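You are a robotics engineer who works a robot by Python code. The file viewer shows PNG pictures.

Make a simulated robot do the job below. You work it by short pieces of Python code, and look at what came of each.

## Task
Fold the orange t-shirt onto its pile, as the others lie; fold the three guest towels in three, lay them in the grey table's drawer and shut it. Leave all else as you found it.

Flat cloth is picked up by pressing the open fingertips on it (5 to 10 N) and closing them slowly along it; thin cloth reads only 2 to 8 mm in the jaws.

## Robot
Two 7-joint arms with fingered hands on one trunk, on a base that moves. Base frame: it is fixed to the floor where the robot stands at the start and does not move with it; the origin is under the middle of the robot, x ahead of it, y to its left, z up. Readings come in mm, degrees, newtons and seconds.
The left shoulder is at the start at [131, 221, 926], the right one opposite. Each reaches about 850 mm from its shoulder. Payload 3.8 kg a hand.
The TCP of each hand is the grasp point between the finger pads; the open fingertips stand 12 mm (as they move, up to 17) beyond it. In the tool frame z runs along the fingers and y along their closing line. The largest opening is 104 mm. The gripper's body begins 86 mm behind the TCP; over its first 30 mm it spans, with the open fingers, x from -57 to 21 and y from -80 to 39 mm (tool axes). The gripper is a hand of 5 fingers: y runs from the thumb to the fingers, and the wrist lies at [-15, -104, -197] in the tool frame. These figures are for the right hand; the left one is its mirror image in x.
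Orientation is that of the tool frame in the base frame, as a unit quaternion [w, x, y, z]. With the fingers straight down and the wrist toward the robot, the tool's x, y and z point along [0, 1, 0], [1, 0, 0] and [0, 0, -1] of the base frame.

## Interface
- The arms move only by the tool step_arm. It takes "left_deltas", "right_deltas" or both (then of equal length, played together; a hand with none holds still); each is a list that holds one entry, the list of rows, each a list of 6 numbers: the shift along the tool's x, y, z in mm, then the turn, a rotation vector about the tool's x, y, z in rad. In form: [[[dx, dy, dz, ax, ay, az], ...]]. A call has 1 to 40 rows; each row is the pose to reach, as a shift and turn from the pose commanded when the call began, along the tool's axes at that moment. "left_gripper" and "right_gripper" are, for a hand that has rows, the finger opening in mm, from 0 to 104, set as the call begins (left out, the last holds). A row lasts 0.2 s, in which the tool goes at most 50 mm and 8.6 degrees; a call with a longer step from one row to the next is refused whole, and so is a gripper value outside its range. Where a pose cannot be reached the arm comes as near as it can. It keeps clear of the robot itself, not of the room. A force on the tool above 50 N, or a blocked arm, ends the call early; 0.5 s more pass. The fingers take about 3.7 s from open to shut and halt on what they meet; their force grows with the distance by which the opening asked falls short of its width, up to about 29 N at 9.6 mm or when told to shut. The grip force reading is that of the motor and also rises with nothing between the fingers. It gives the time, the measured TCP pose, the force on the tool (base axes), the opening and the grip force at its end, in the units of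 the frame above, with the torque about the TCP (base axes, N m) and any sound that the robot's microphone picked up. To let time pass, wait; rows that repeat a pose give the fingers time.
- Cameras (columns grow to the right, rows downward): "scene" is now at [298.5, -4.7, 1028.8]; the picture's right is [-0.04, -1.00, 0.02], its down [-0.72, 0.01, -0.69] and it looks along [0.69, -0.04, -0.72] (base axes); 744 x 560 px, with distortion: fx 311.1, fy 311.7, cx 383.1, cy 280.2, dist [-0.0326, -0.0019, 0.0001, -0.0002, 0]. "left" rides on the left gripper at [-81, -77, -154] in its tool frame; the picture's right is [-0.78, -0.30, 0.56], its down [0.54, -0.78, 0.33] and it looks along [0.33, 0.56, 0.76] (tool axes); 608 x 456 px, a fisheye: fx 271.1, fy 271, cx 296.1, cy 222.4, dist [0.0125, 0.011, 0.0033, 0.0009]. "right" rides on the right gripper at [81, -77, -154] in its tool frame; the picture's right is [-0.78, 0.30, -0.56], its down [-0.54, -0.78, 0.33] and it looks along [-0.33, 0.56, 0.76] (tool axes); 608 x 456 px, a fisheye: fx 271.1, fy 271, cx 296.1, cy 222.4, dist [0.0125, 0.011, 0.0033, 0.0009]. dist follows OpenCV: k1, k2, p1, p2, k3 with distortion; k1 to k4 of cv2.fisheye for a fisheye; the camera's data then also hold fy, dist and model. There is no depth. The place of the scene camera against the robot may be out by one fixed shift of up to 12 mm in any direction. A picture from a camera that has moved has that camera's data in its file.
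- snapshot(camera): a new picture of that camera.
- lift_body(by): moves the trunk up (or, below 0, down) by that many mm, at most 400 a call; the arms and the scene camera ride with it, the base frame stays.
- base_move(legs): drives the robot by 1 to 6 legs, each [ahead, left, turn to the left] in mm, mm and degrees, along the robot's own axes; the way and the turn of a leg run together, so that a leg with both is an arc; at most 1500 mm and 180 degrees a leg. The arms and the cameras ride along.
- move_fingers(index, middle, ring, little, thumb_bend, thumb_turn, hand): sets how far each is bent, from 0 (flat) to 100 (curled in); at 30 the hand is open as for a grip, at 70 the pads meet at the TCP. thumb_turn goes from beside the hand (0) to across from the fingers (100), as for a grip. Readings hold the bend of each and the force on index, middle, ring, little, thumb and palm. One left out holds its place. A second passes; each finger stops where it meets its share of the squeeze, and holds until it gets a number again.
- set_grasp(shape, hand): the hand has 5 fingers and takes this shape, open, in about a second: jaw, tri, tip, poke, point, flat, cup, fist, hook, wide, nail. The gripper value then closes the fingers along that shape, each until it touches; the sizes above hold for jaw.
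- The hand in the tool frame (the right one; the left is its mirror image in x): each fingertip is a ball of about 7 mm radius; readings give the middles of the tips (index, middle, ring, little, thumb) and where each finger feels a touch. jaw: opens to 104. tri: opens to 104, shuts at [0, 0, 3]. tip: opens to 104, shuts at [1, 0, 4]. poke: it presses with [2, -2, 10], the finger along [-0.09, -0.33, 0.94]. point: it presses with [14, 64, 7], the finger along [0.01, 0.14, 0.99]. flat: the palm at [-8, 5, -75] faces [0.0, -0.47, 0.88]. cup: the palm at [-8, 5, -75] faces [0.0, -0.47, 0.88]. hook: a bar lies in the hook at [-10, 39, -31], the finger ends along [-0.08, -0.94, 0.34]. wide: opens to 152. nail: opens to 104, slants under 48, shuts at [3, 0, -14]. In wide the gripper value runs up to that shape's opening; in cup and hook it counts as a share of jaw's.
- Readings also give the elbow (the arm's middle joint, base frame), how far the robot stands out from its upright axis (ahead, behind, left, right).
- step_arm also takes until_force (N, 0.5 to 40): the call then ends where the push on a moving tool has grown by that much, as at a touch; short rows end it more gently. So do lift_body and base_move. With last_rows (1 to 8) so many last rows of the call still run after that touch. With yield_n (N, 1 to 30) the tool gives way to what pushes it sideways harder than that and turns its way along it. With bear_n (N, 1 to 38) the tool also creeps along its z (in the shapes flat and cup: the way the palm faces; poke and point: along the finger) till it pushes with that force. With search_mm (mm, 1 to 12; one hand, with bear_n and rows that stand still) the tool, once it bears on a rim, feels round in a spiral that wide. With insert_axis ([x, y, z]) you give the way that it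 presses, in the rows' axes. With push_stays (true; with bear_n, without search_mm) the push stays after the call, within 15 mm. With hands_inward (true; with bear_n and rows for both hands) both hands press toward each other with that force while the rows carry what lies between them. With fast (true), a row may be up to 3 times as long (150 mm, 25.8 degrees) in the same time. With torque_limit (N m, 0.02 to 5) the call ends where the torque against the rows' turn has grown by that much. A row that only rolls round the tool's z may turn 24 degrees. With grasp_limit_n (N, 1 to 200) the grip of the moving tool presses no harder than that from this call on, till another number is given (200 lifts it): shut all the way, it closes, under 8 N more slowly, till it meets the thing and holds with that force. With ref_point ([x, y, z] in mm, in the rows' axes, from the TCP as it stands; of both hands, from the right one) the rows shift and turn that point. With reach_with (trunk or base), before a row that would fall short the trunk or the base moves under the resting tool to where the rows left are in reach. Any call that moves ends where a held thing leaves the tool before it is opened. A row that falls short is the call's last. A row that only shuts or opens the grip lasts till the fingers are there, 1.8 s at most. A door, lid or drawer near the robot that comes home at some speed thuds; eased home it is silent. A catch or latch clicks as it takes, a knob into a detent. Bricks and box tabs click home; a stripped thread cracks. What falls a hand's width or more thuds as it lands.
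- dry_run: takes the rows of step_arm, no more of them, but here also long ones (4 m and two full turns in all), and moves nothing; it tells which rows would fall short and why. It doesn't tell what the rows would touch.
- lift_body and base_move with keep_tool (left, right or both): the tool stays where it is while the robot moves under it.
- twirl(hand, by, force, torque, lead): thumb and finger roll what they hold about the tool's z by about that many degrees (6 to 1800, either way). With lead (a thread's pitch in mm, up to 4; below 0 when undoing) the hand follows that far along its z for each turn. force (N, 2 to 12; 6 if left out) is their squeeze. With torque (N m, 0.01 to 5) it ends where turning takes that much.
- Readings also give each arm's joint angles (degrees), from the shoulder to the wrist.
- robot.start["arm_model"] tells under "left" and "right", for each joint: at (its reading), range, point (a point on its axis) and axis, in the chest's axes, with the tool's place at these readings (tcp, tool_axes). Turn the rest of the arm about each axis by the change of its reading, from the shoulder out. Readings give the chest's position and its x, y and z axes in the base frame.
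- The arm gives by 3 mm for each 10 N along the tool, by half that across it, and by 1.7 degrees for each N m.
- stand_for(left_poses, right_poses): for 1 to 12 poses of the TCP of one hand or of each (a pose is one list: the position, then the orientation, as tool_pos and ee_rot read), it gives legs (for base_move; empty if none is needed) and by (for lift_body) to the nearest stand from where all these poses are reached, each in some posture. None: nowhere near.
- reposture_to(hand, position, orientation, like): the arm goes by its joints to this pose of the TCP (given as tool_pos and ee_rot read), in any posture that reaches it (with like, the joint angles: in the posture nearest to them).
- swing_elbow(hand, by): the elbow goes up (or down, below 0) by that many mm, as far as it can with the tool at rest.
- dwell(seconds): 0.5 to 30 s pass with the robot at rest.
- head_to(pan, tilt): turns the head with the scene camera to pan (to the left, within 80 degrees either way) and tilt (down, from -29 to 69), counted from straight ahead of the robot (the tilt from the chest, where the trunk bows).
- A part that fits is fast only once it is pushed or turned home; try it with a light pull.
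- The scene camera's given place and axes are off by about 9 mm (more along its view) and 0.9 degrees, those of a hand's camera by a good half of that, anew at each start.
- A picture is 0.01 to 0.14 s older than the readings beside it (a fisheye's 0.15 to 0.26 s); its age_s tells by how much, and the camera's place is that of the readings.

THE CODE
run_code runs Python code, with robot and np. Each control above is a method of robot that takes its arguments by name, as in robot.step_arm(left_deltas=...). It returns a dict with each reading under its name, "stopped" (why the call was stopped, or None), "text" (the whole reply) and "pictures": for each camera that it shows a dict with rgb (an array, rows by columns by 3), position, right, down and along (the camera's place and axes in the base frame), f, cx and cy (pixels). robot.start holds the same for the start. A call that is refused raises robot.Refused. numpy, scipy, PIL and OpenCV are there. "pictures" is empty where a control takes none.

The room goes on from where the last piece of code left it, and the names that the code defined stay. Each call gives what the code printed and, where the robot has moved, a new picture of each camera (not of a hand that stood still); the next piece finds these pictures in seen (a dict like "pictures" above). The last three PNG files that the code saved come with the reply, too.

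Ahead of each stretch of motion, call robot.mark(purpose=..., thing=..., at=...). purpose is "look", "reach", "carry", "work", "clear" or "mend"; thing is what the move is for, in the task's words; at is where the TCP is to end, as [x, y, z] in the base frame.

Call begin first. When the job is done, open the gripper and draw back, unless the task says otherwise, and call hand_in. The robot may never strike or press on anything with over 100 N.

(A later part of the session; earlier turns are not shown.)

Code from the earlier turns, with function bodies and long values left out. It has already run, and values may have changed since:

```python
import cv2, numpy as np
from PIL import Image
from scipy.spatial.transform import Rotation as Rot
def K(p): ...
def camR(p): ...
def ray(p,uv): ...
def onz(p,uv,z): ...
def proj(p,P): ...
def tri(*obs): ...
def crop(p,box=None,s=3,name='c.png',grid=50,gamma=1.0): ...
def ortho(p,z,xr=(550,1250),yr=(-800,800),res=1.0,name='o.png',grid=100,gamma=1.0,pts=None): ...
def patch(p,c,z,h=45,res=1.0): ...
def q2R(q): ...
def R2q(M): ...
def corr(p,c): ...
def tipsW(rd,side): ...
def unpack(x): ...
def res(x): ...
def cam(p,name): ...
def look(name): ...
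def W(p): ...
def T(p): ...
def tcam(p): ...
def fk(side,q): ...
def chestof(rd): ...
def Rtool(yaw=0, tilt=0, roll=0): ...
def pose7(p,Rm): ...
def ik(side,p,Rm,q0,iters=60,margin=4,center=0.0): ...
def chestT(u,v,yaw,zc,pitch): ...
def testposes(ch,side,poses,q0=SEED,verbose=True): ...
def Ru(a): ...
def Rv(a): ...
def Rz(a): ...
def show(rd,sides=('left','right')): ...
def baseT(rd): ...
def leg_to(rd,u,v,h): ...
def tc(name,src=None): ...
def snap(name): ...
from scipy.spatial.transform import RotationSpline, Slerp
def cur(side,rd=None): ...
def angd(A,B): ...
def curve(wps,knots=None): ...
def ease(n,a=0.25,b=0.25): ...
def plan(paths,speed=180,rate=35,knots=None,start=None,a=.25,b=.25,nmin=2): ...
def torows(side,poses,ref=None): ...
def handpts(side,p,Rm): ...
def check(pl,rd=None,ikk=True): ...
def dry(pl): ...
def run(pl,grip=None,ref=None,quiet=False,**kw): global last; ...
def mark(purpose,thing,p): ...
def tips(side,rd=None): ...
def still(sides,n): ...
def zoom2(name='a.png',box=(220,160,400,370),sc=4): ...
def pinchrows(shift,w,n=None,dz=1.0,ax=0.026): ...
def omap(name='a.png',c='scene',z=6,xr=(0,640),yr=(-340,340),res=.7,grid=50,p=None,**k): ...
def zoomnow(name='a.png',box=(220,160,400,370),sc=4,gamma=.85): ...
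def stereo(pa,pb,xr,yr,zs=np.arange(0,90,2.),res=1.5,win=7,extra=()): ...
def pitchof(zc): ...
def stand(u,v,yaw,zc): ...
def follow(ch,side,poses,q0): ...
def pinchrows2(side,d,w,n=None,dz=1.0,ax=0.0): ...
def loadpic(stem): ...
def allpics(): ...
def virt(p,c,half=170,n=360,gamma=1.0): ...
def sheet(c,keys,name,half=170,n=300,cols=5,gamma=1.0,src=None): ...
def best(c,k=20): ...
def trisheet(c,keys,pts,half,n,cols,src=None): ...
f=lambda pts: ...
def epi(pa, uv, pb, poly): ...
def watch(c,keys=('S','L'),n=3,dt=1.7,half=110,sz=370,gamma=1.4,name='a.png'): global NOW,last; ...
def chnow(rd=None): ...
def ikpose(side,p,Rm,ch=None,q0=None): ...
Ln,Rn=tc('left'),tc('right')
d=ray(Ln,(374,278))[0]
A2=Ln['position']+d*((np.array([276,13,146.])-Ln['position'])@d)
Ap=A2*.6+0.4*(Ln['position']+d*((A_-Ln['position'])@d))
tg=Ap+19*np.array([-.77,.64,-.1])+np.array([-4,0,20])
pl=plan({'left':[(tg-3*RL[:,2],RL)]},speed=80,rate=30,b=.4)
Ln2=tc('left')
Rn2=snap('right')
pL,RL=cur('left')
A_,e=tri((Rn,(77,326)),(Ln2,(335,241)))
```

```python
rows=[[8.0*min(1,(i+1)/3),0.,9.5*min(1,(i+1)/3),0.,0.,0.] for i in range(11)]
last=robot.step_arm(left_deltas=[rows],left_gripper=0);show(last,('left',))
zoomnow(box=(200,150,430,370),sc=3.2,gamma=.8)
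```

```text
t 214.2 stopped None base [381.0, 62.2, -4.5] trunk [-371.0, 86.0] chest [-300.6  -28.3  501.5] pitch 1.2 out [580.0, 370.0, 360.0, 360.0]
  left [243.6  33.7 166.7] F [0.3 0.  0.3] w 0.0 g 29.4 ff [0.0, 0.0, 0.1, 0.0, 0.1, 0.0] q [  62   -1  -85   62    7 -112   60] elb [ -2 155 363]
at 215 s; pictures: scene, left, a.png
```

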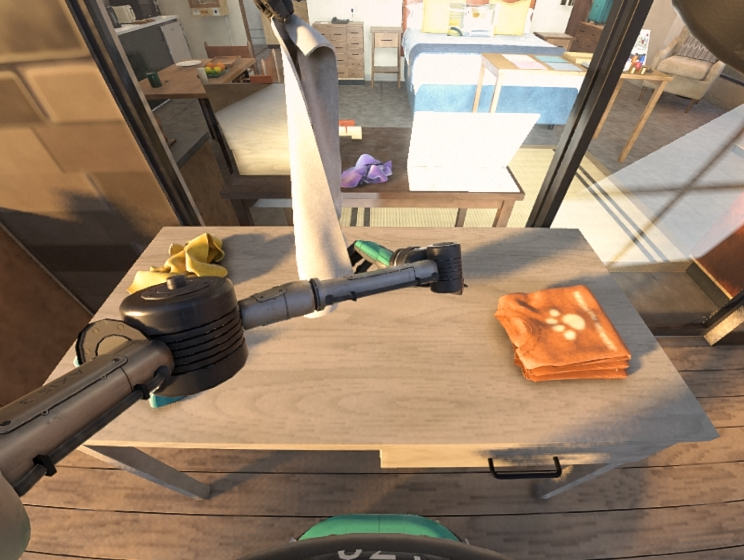

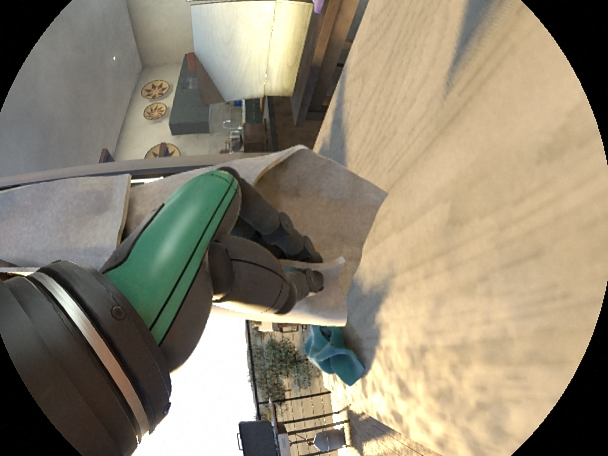

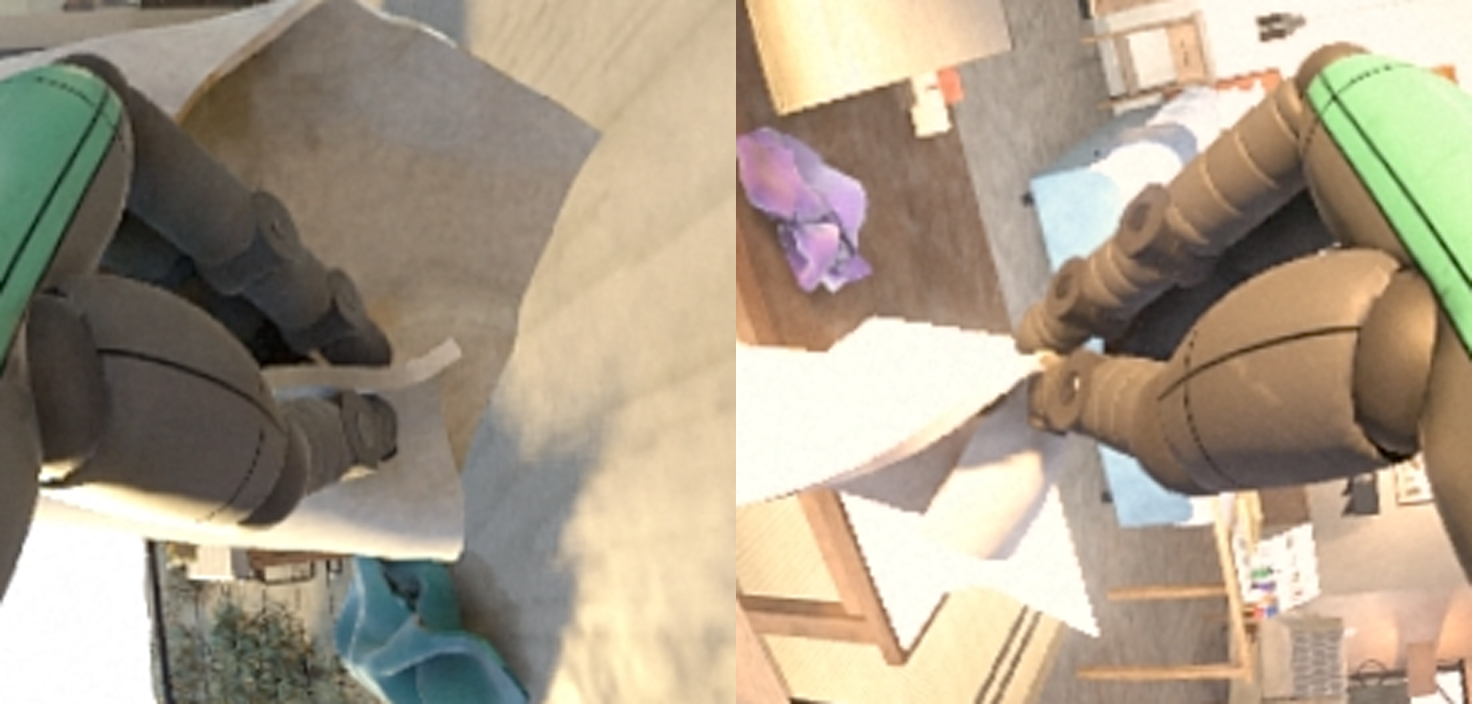

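```python
pL,RL=cur('left');pR,RR=cur('right')
def mix(A,B,f): return Slerp([0,1],Rot.from_matrix([A,B]))(f).as_matrix()
RL1=Rv(-25)@Rtool(-95,-15);RR1=Rv(-15)@Rtool(80,0)
pl=plan({'left':[((205,110,225),mix(RL,RL1,.33)),((245,190,315),mix(RL,RL1,.72)),((320,222,385),RL1)],
         'right':[((288,5,560),mix(RR,RR1,.3)),((305,-100,485),mix(RR,RR1,.7)),((320,-175,385),RR1)]},speed=170,rate=40,knots=[0,1,2,3],b=.35)
check(pl);dry(pl)
print(max(np.linalg.norm(a[0]-b[0]) for a,b in zip(pl['left'],pl['right'])))
```

```text
left rows 21 body zmin 183 ikerr 0 elbow zmin 361 qend [ 87  49 -69  79  93 -77 -71]
right rows 21 body zmin 430 ikerr 0 elbow zmin 497 qend [ 88  40 -72  73 105 -69 -56]
every row is in reach
left fingertips at the last pose, as now bent (base frame): [[990.0, 265.0, 1178.0], [1007.0, 266.0, 1186.0], [1018.0, 264.0, 1195.0], [1025.0, 256.0, 1213.0], [994.0, 278.0, 1185.0]]
right fingertips at the last pose, as now bent (base frame): [[962.0, -122.0, 1178.0], [974.0, -137.0, 1185.0], [991.0, -137.0, 1191.0], [1003.0, -137.0, 1207.0], [966.0, -135.0, 1181.0]]
410.99650272597285
at 216 s; pictures: scene
```

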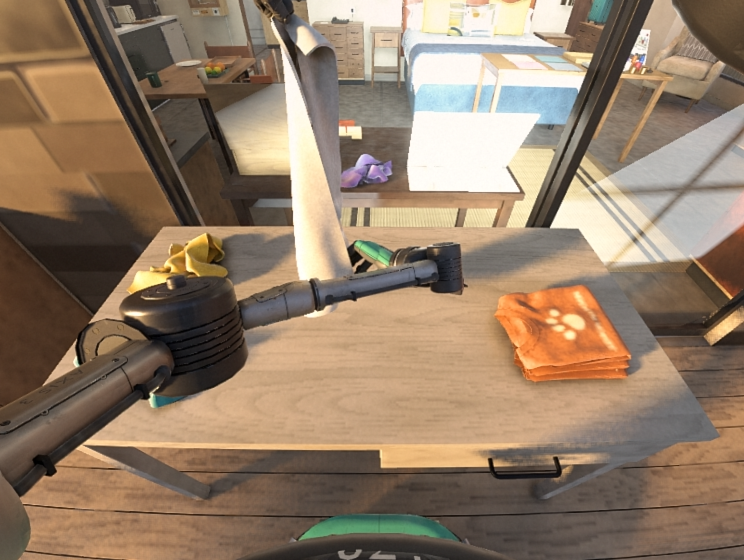

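```python
mark("work","white guest towel, spread it",(320,222,385))
run(pl)
```

```text
t 220.6 stopped None base [381.0, 62.2, -4.5] trunk [-371.0, 86.0] chest [-300.7  -27.7  501.4] pitch 1.2 out [650.0, 370.0, 500.0, 460.0]
  left [319.  222.7 385.9] F [ 0.1  0.4 -0.5] w 0.0 g 29.3 ff [0.1, 0.1, 0.0, 0.0, 0.0, 0.1] q [ 86  49 -68  79  92 -78 -70] elb [-46 394 494]
  right [ 318.5 -174.5  384.9] F [-0.4 -0.   0. ] w 0.0 g 26.3 ff [0.0, 0.0, 0.1, 0.0, 0.0, 0.1] q [ 88  40 -73  73 106 -69 -55] elb [ -23 -419  498]
   left off [-1.   0.7  0.9] ang 0.5
   right off [-1.5  0.5 -0.1] ang 0.5
["left joints allow a turn about the tool's z of: [110.0, -160.0]", "right joints allow a turn about the tool's z of: [210.0, -50.0]"]
at 221 s; pictures: scene, right, left
```

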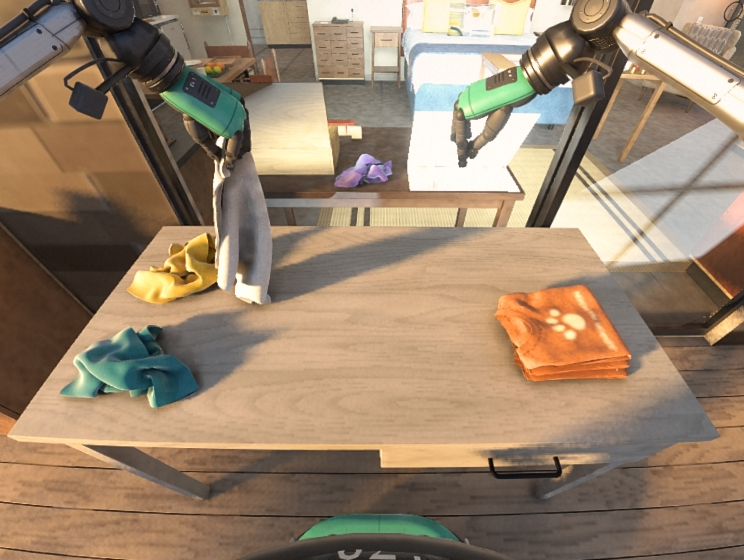

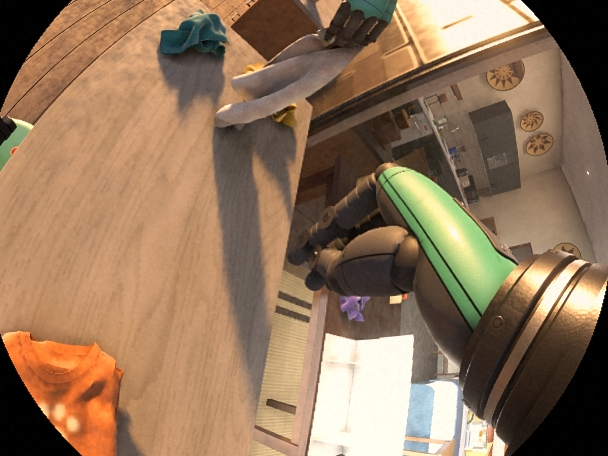

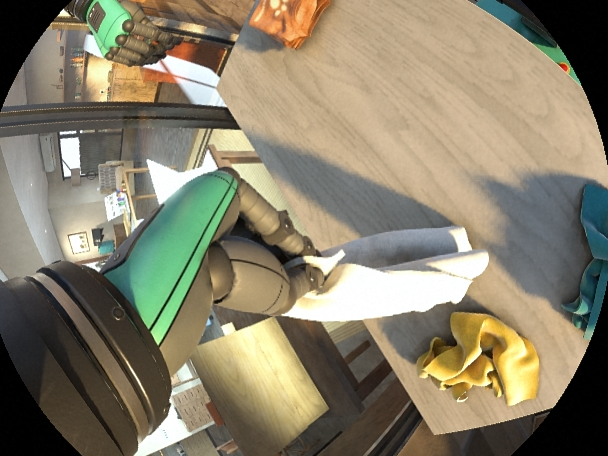

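```python
NOW={'L':snap('left'),'R':snap('right'),'S':snap('scene')}
cw=(325,225,190);sheet(cw,['S','R'],'a.png',half=220,n=750,cols=2,gamma=1.0,src=NOW)
crop(NOW['L'],(270,200,520,345),6,'b.png',gamma=1.5,grid=20)
```

```text
at 225 s; pictures: a.png, b.png
```

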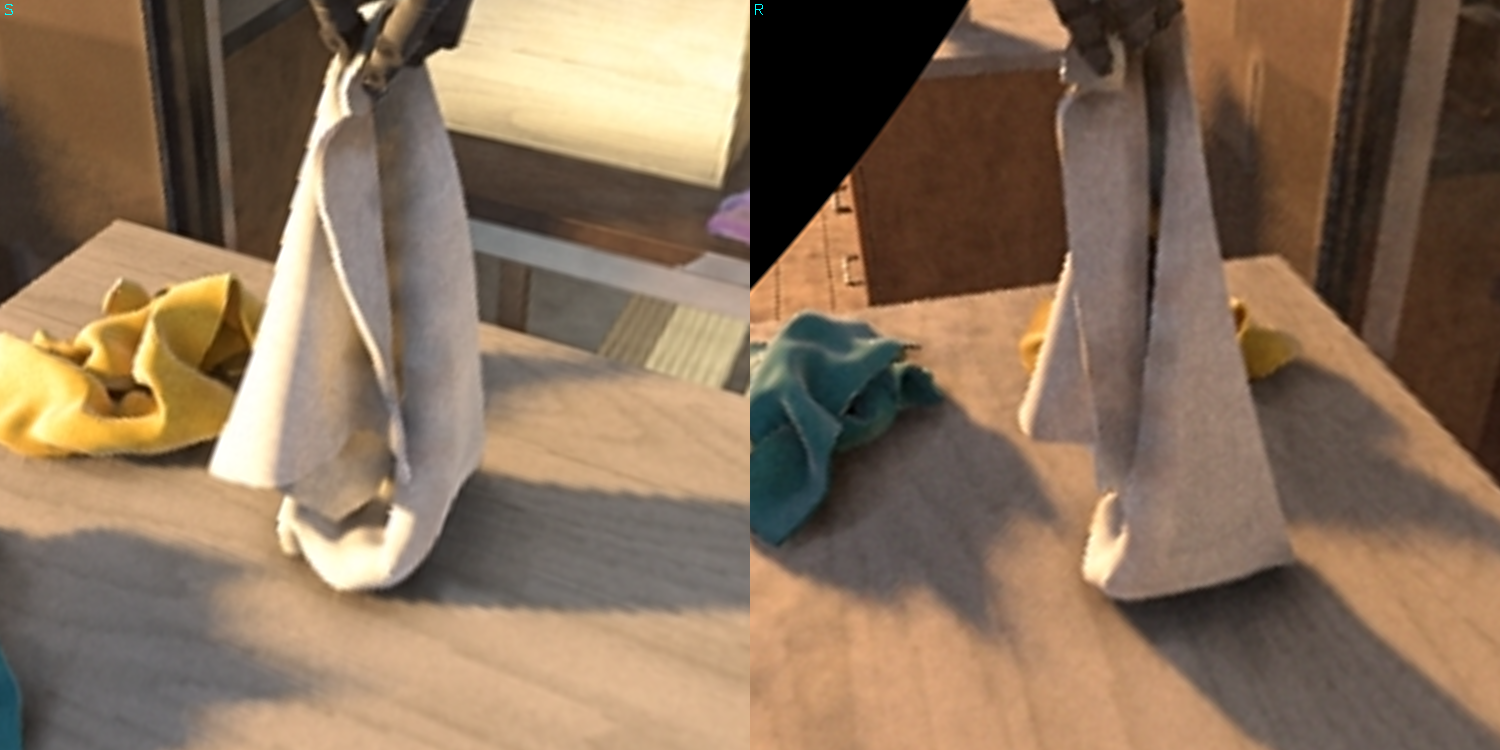

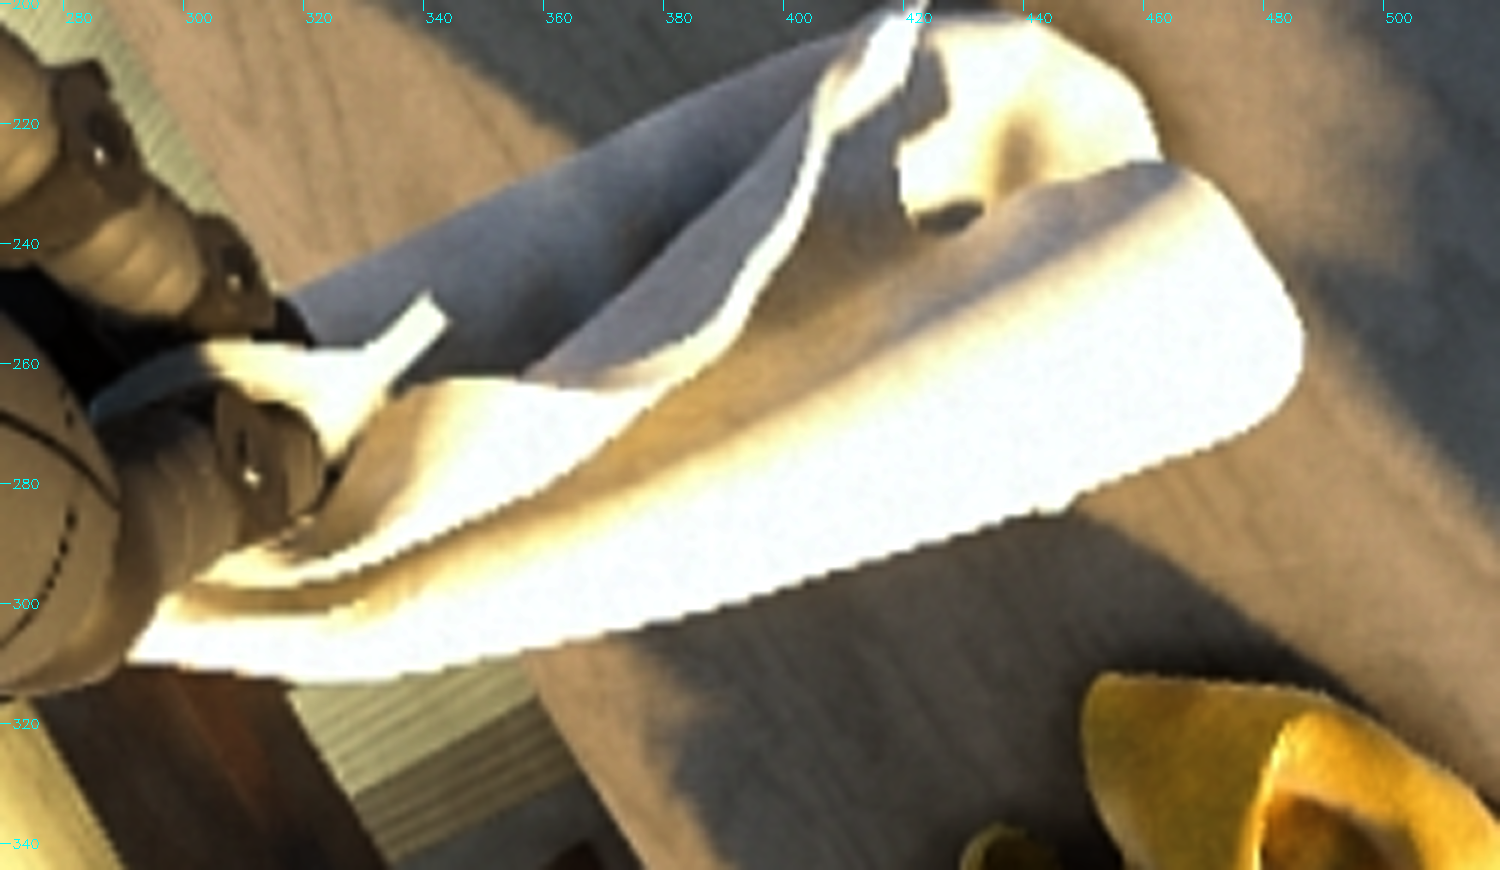

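```python
show(last, ['left','right'])
```

```text
t 220.6 stopped None base [381.0, 62.2, -4.5] trunk [-371.0, 86.0] chest [-300.7  -27.7  501.4] pitch 1.2 out [650.0, 370.0, 500.0, 460.0]
  left [319.  222.7 385.9] F [ 0.1  0.4 -0.5] w 0.0 g 29.3 ff [0.1, 0.1, 0.0, 0.0, 0.0, 0.1] q [ 86  49 -68  79  92 -78 -70] elb [-46 394 494]
  right [ 318.5 -174.5  384.9] F [-0.4 -0.   0. ] w 0.0 g 26.3 ff [0.0, 0.0, 0.1, 0.0, 0.0, 0.1] q [ 88  40 -73  73 106 -69 -55] elb [ -23 -419  498]
at 225 s; pictures: none, as the robot has not moved
```

```python
NOW={'S':snap('scene'),'L':snap('left'),'R':snap('right')}
sheet((325,225,190),['S','R'],'a.png',half=220,n=750,cols=2,gamma=1.3,src=NOW)
crop(NOW['L'],None,2,'b.png',gamma=1.3)
crop(NOW['S'],None,2,'c.png',gamma=1.1)
for k in NOW: print(k,NOW[k]['position'])
```

```text
S [-172.8  -29.1  615.7]
L [181.3 259.2 510.9]
R [ 188.3 -241.1  506.1]
at 227 s; pictures: a.png, b.png, c.png
```

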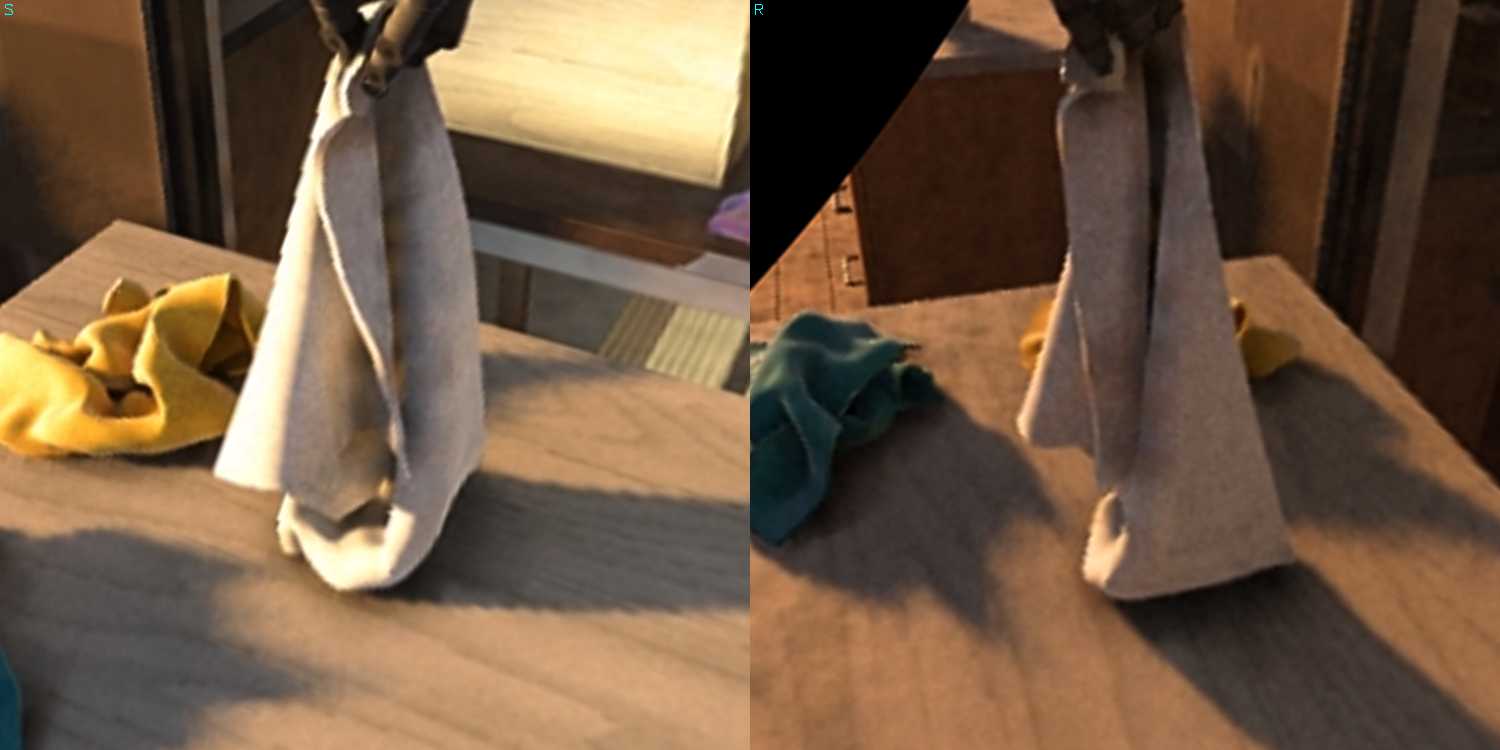

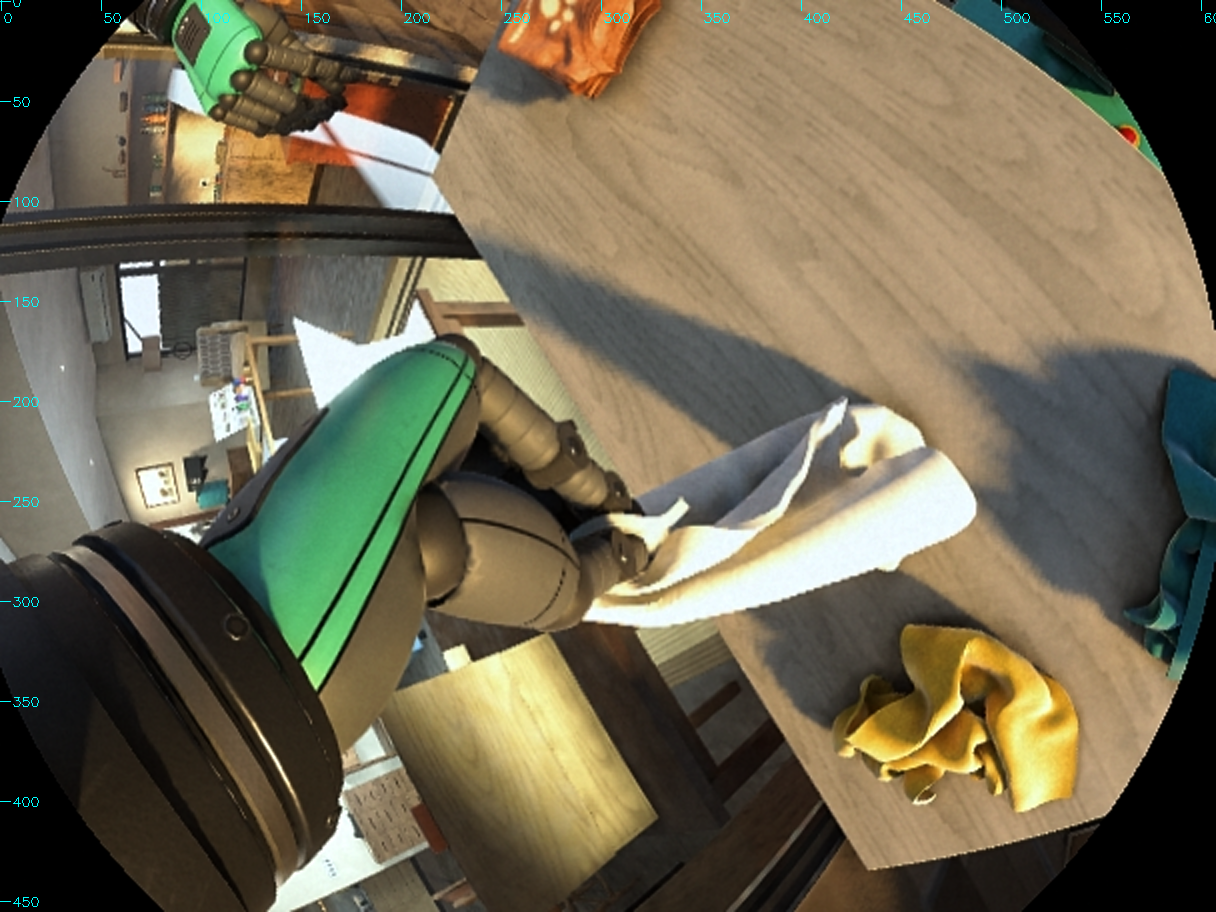

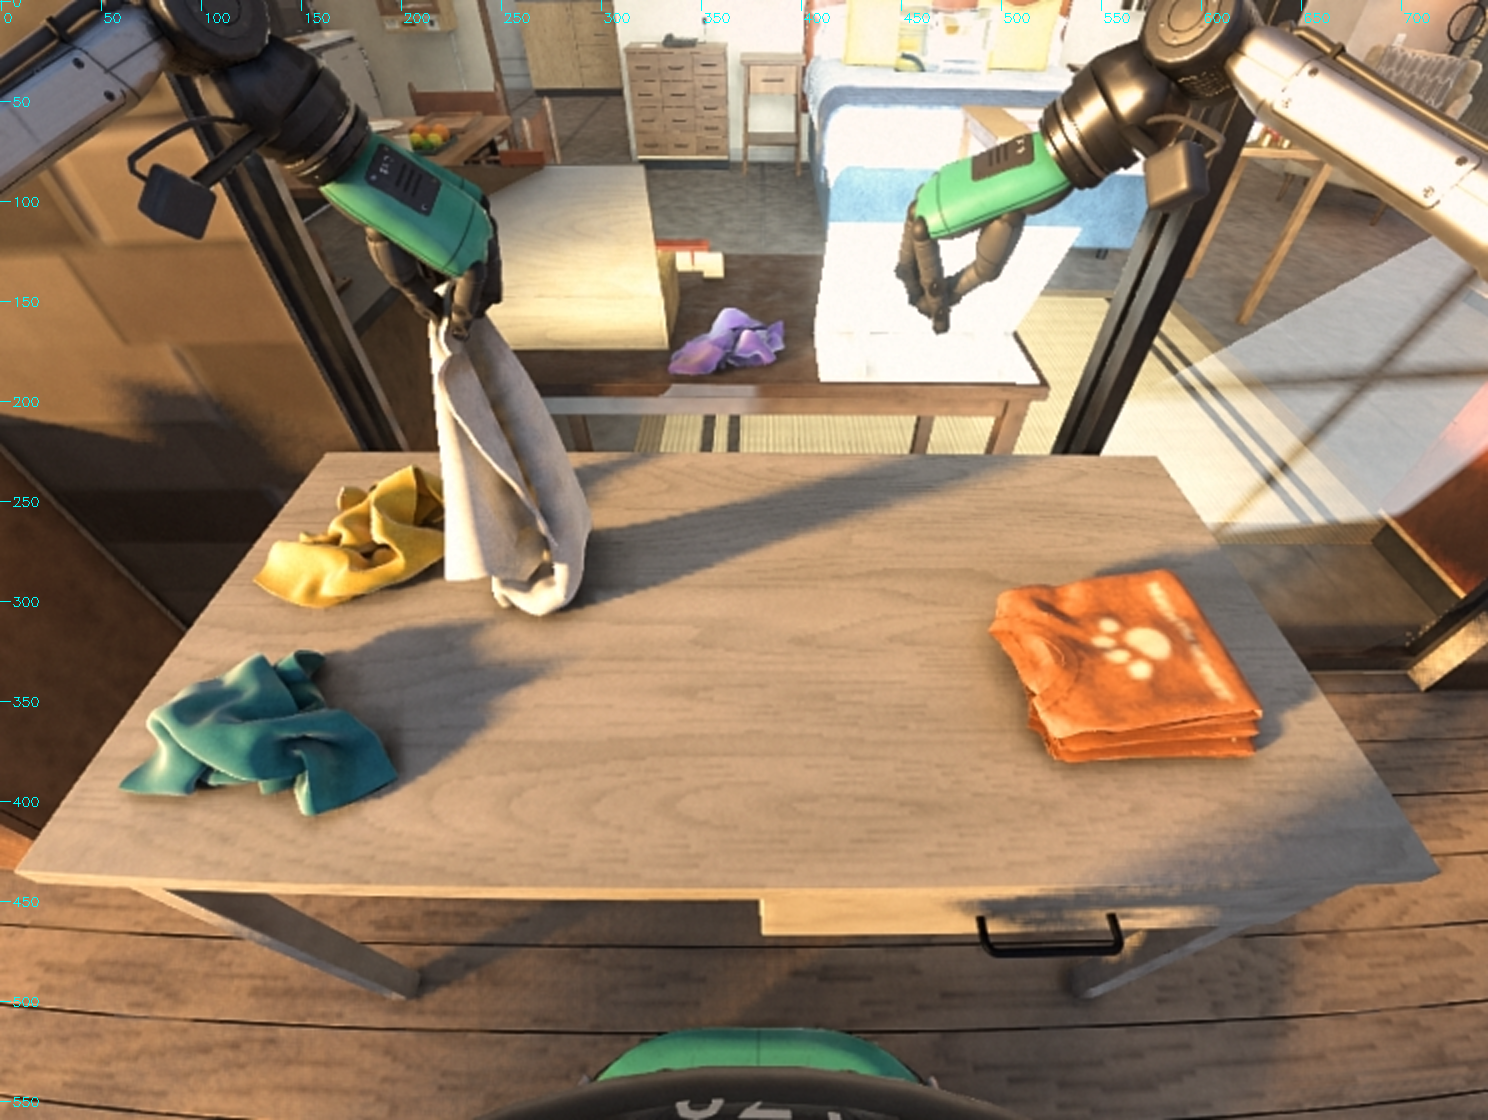

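```python
X,e=trisheet((325,225,190),['S','R'],[(408,478),(1100,490)],220,750,2,src=NOW);print(X,e)
print(tri((NOW['L'],(423,199)),(NOW['S'],(275,272))))
sheet((310,200,110),['S','L','R'],'a.png',half=110,n=600,cols=3,gamma=1.3,src=NOW)
```

```text
[300.8 190.  139. ] [2.5, 2.5]
(array([307.7, 198. , 139. ]), [2.0, 2.0])
at 227 s; pictures: a.png
```

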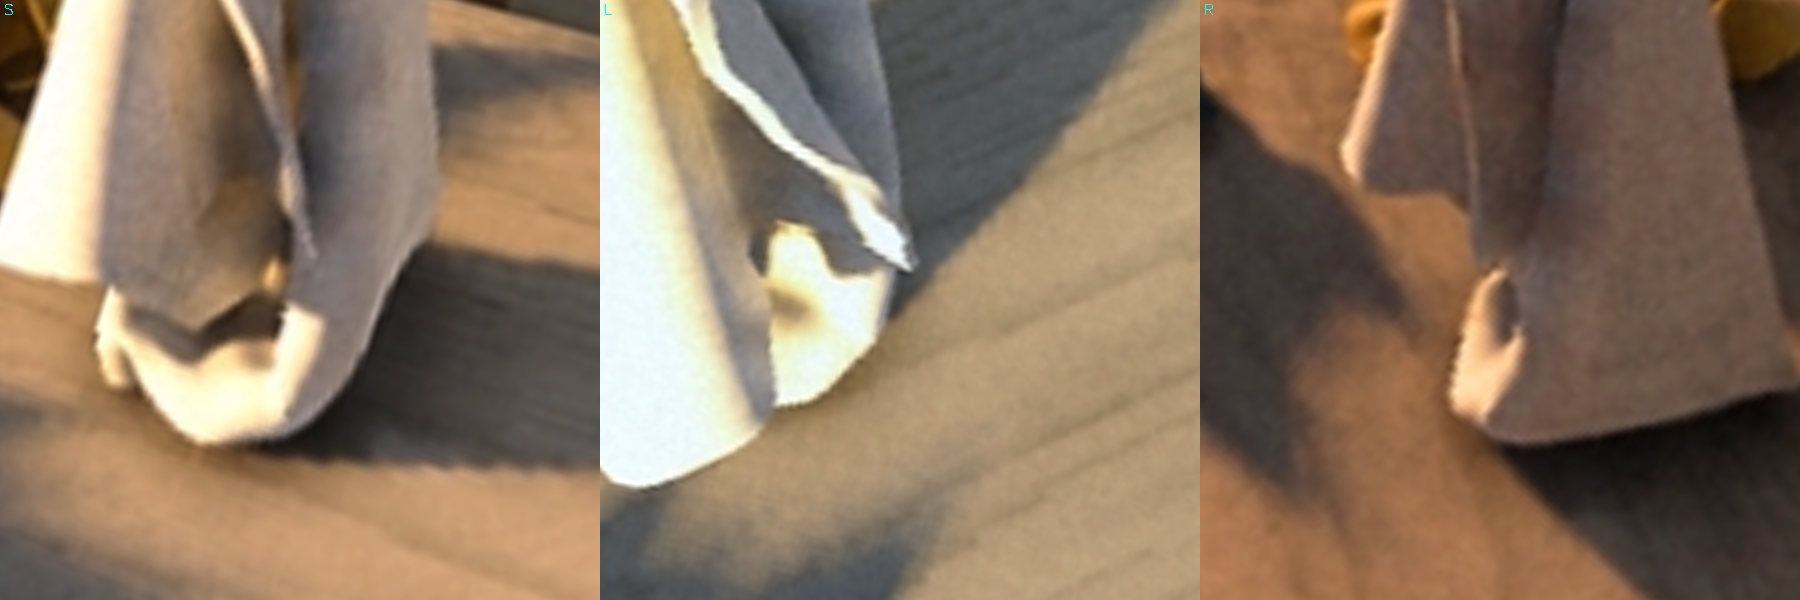

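```python
c=(310,200,110)
D,e=trisheet(c,['S','L','R'],[(315,258),(912,268)],110,600,3,src=NOW);print(D,e)
```

```text
[311.7 194.5 131.5] [0.2, 0.2]
at 227 s; pictures: none, as the robot has not moved
```

```python
def backs(c,keys,half,n,src): return {k:virt(src[k],c,half,n)[1] for k in keys}
B=backs(c,'SLR',110,600,NOW)
Ledge=[B['L'](x-600,y) for x,y in [(680,0),(712,70),(780,135),(840,180),(880,235),(912,268)]]
pts=[]
for x,y in [(230,0),(262,80),(283,140),(297,200),(315,258)]:
    X,e=epi(NOW['S'],B['S'](x,y),NOW['L'],Ledge);pts.append(X);print(X,e)
def sheetm(c,keys,name,half,n,cols,gamma,src,P):
    ims=[]
    for k in keys:
        p=src[k];o,_=virt(p,c,half,n,gamma);o=o.copy()
        c_=np.array(c,float);d=c_-p['position'];Dn=np.linalg.norm(d);d/=Dn
        rgt=np.cross(d,[0,0,1.]);rgt/=np.linalg.norm(rgt);dn=np.cross(d,rgt)
        for i,X in enumerate(P):
            r=np.array(X,float)-p['position'];r=r*Dn/(r@d)
            x=((r@rgt)/half+1)/2*(n-1);y=((r@dn)/half+1)/2*(n-1)
            cv2.circle(o,(int(x),int(y)),3,(255,0,0),1);cv2.putText(o,str(i),(int(x)+5,int(y)),0,.4,(0,255,0),1)
        cv2.putText(o,k,(3,14),0,.5,(0,255,255),1);ims.append(o)
    while len(ims)%cols: ims.append(ims[0]*0)
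    Image.fromarray(np.vstack([np.hstack(ims[i:i+cols]) for i in range(0,len(ims),cols)])).save(name)
sheetm((320,205,150),['S','L','R'],'a.png',120,600,3,1.0,NOW,pts)
im=virt(NOW['R'],(320,205,150),120,900,1.0)[0].astype(float)
g=im.mean(2);g=np.clip((g-70)/(150-70),0,1)*255
Image.fromarray(g.astype(np.uint8)).save('b.png')
```

```text
[298.8 219.4 244. ] [0.0, 0.0]
[308.2 213.  207.6] [0.1, 0.1]
[312.9 207.7 180.3] [0.1, 0.1]
[310.1 201.  157.7] [0.0, 0.0]
[311.7 194.5 131.5] [0.2, 0.2]
at 227 s; pictures: a.png, b.png
```

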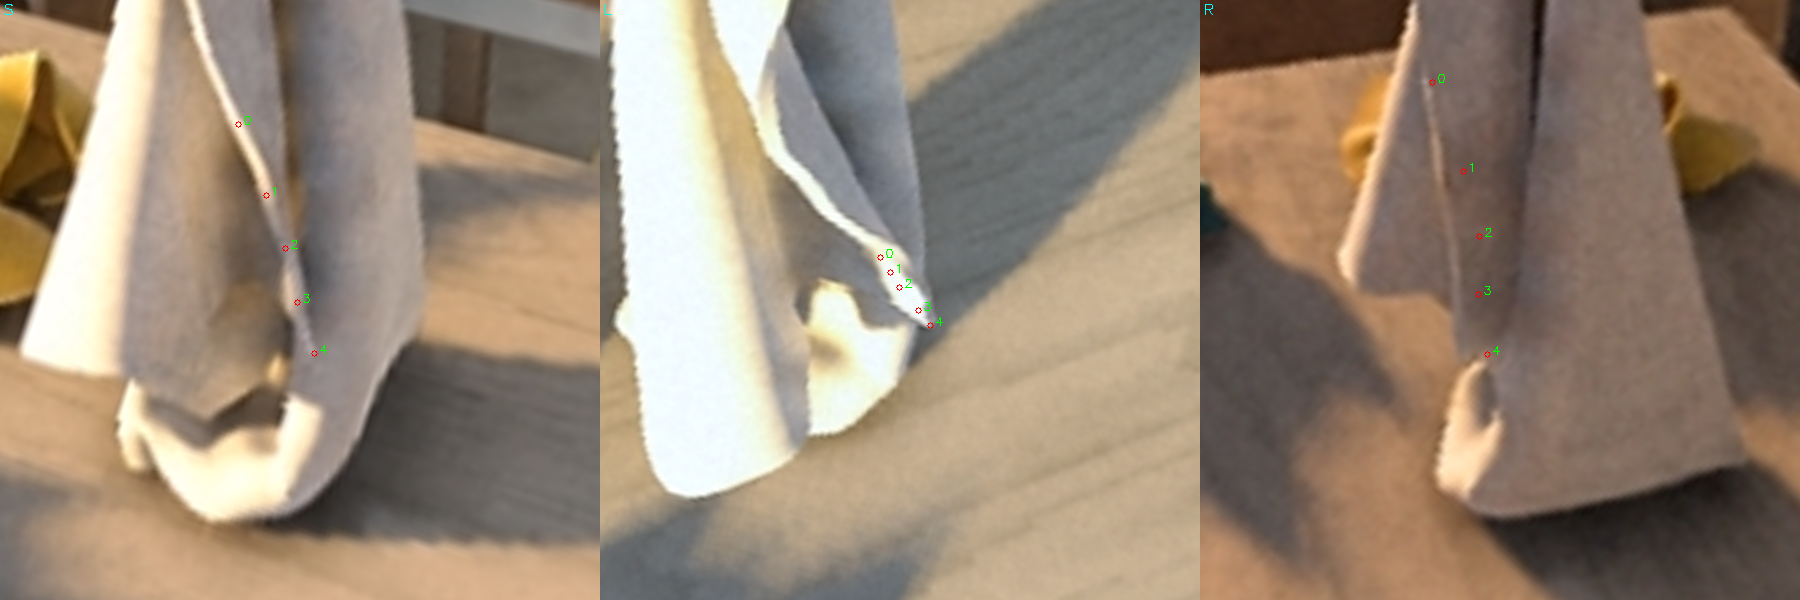

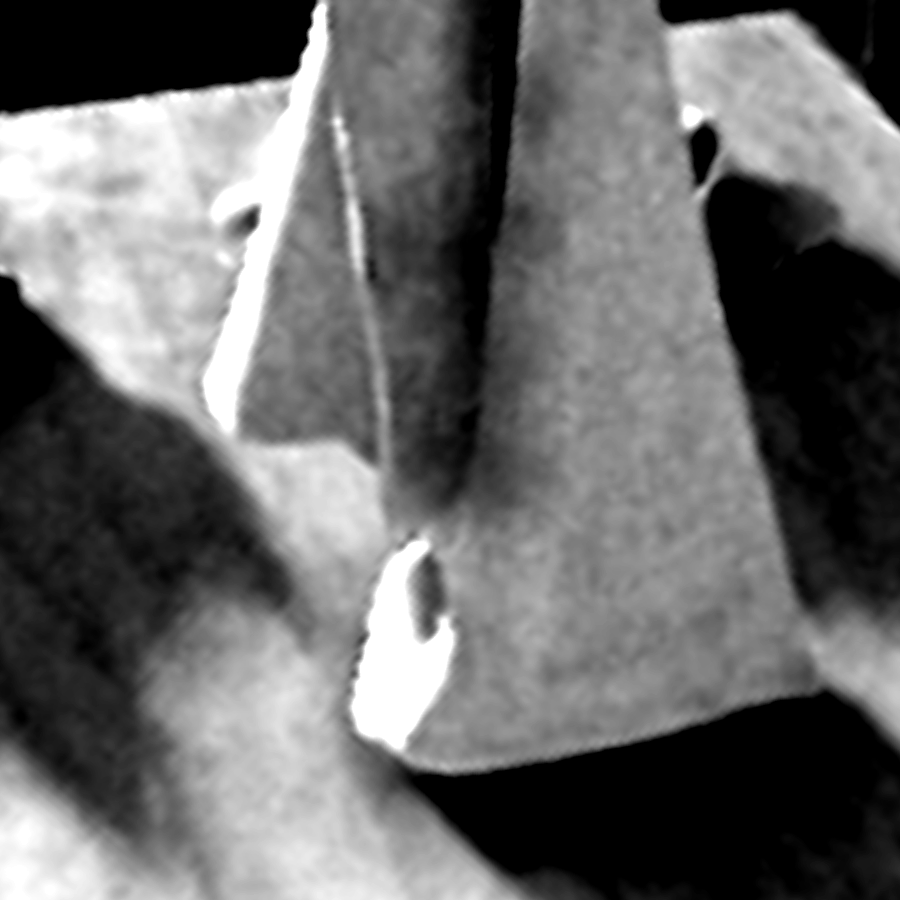

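```python
c=(320,205,150)
BS=backs(c,'S',120,600,NOW)['S'];BR=backs(c,'R',120,900,NOW)['R']
Redge=[BR(x,y) for x,y in [(330,20),(338,120),(358,250),(378,360),(386,480),(390,540)]]
for x,y in [(190,20),(238,124),(266,195),(285,248),(297,302),(314,353)]:
    print('edge',*epi(NOW['S'],BS(x,y),NOW['R'],Redge))
Rp=[BR(x,y) for x,y in [(525,-60),(520,0),(510,150),(493,300),(480,440),(450,520),(430,545),(380,600),(355,700)]]
for x,y in [(298,20),(300,100),(302,180),(300,240),(290,395),(283,470)]:
    print('panel',*epi(NOW['S'],BS(x,y),NOW['R'],Rp))
Rl=[BR(x,y) for x,y in [(325,0),(270,200),(208,380),(232,432),(340,440),(378,465)]]
for x,y in [(125,372),(205,415)]:
    print('left',*epi(NOW['S'],BS(x,y),NOW['R'],Rl))
print(tips('left'))
```

```text
edge [302.1 238.4 271.2] [8.5, 8.5]
edge [295.6 217.9 247.1] [0.2, 0.2]
edge [296.9 207.7 217.6] [0.1, 0.1]
edge [299.1 201.1 192.9] [0.1, 0.1]
edge [299.5 196.4 168. ] [0.2, 0.2]
edge [298.6 188.6 145.1] [0.0, 0.0]
panel [340.3 215.3 266.1] [0.1, 0.1]
panel [338.1 213.4 232.3] [0.1, 0.1]
panel [334.1 210.6 198.1] [0.2, 0.2]
panel [331.9 210.5 170.3] [0.2, 0.2]
panel [305.3 202.3 110.9] [0.1, 0.1]
panel [292.7 199.7  80.4] [0.2, 0.2]
left [269.7 258.  131.4] [0.0, 0.0]
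left [259.4 218.  147.5] [10.3, 10.3]
[[315.8 219.2 377.6]
 [330.9 222.7 387.1]
 [343.9 221.3 396.6]
 [350.7 214.6 413.6]
 [317.4 231.4 384.7]]
at 227 s; pictures: none, as the robot has not moved
```

```python
Rg=Rz(30)@Rv(-55)@Rtool(90,0)
G=np.array([314,204,165.])
pre=G-55*Rg[:,2]
p0,R0=cur('right')
pl=plan({'right':[((255,40,285),mix(R0,Rg,.65)),(pre,Rg)]},speed=200,rate=40)
print(len(pl['right']));print(check(pl));print(dry(pl))
```

```text
14
right rows 14 body zmin 197 ikerr 0 elbow zmin 369 qend [  64    4  -80   64   94  -26 -103]
None
every row is in reach
right fingertips at the last pose, as now bent (base frame): [[947.0, 223.0, 988.0], [955.0, 236.0, 1004.0], [960.0, 238.0, 1018.0], [957.0, 240.0, 1036.0], [937.0, 237.0, 1002.0]]
None
at 227 s; pictures: scene
```

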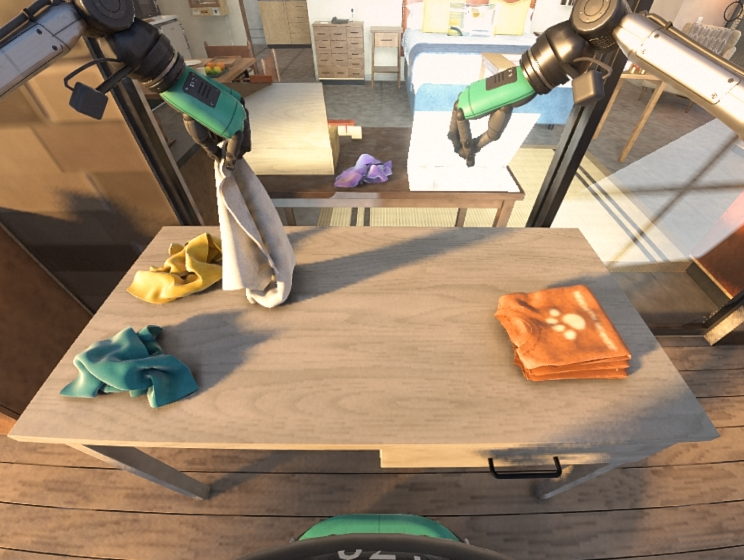

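```python
mark('reach','white guest towel (second corner)',G)
run(pl,grip={'right':42})
NOW={'S':snap('scene'),'L':snap('left'),'R':snap('right')}
sheetm((305,200,165),['S','L','R'],'a.png',100,600,3,1.1,NOW,[G,(299.5,196,168),(300,187,138)]+list(tips('right')))
```

```text
t 231.1 stopped None base [381.0, 62.2, -4.5] trunk [-371.0, 86.0] chest [-300.7  -28.1  502.1] pitch 1.2 out [630.0, 370.0, 500.0, 360.0]
  right [275.4 180.2 195.9] F [-1.1 -0.2  0.1] w 40.3 g 0.1 ff [0.0, 0.0, 0.1, 0.1, 0.0, 0.0] q [  63    4  -79   64   92  -26 -103] elb [  -3 -246  366]
   right off [ 0.4 -1.3 -0.6] ang 0.4
["right joints allow a turn about the tool's z of: [70.0, -100.0]"]
at 231 s; pictures: scene, right, a.png
```

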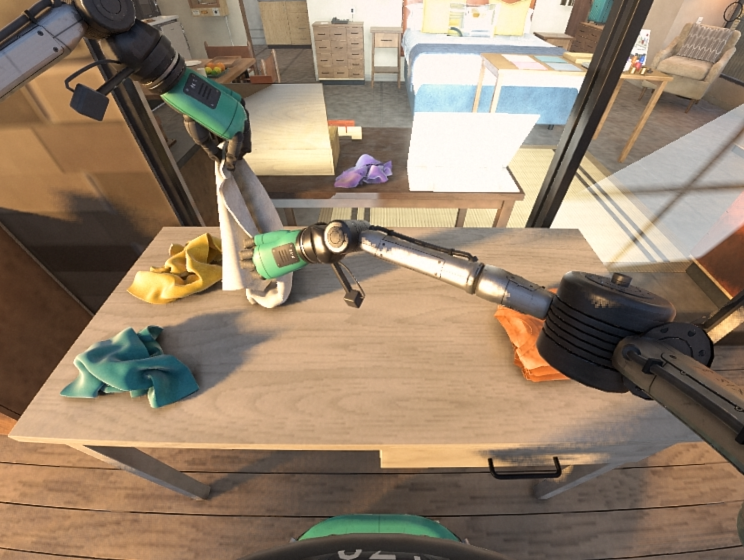

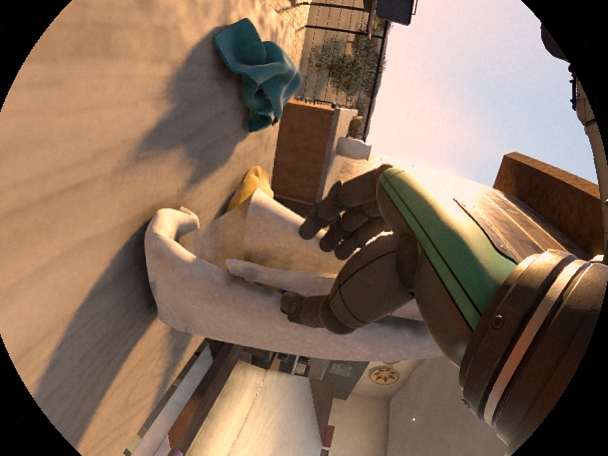

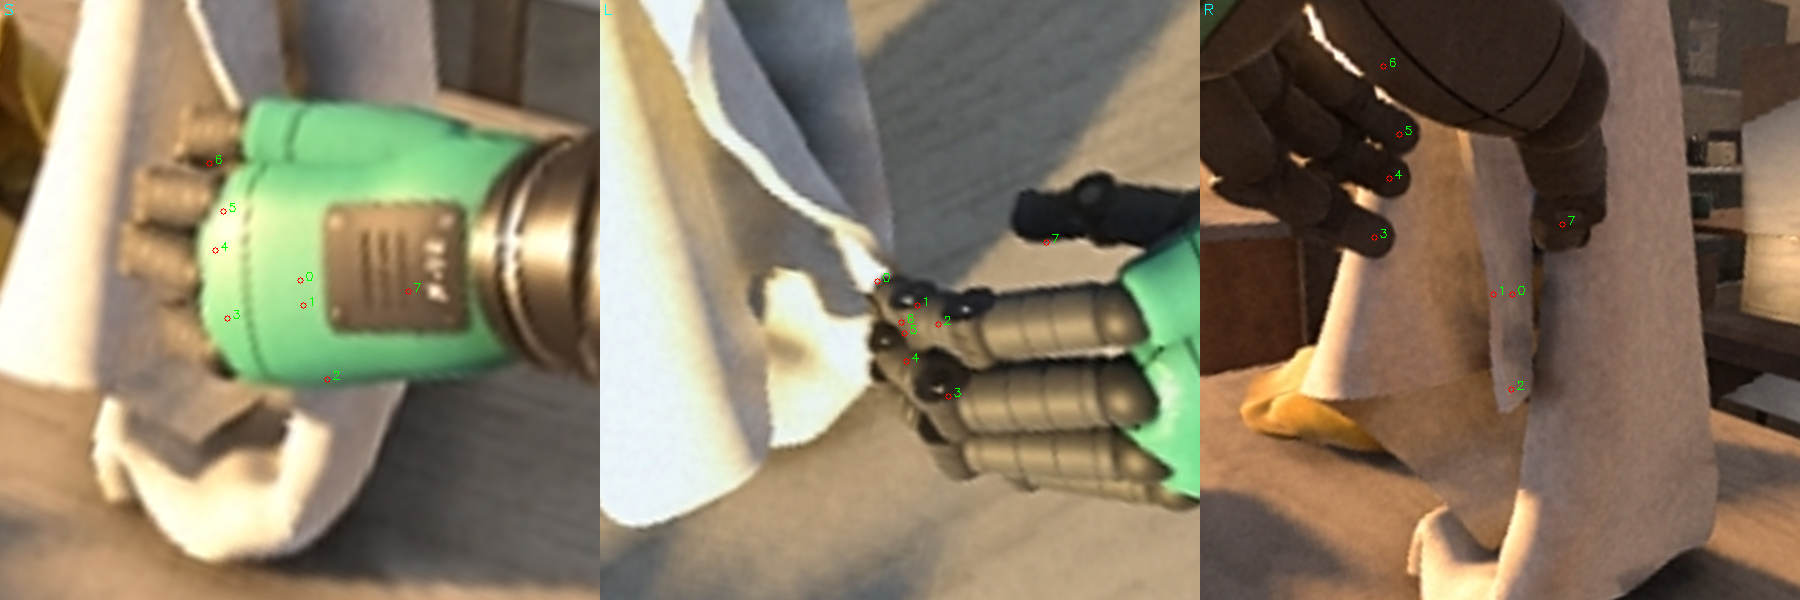

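```python
def clo(f): return [c.cell_contents for c in f.__closure__ if isinstance(c.cell_contents,dict)][0]
S0=clo(BS);R0p=clo(BR);L0=clo(B['L'])
c2=(305,200,165)
im=virt(NOW['R'],c2,70,900,0.9)[0];Image.fromarray(im).save('a.png')
BR2=backs(c2,'R',100,600,NOW)['R']
print(tri((NOW['R'],BR2(300,411)),(L0,B['L'](312,268))))
print(tri((NOW['R'],BR2(300,411)),(S0,B['S'](315,258))))
print(tri((NOW['R'],BR2(300,411)),(R0p,BR(388,530))))
```

```text
(array([308.3, 196.3, 127.9]), [5.1, 5.1])
(array([306. , 195. , 130.3]), [4.9, 4.9])
(array([302.6, 199.5, 127.9]), [2.4, 2.4])
at 231 s; pictures: a.png
```

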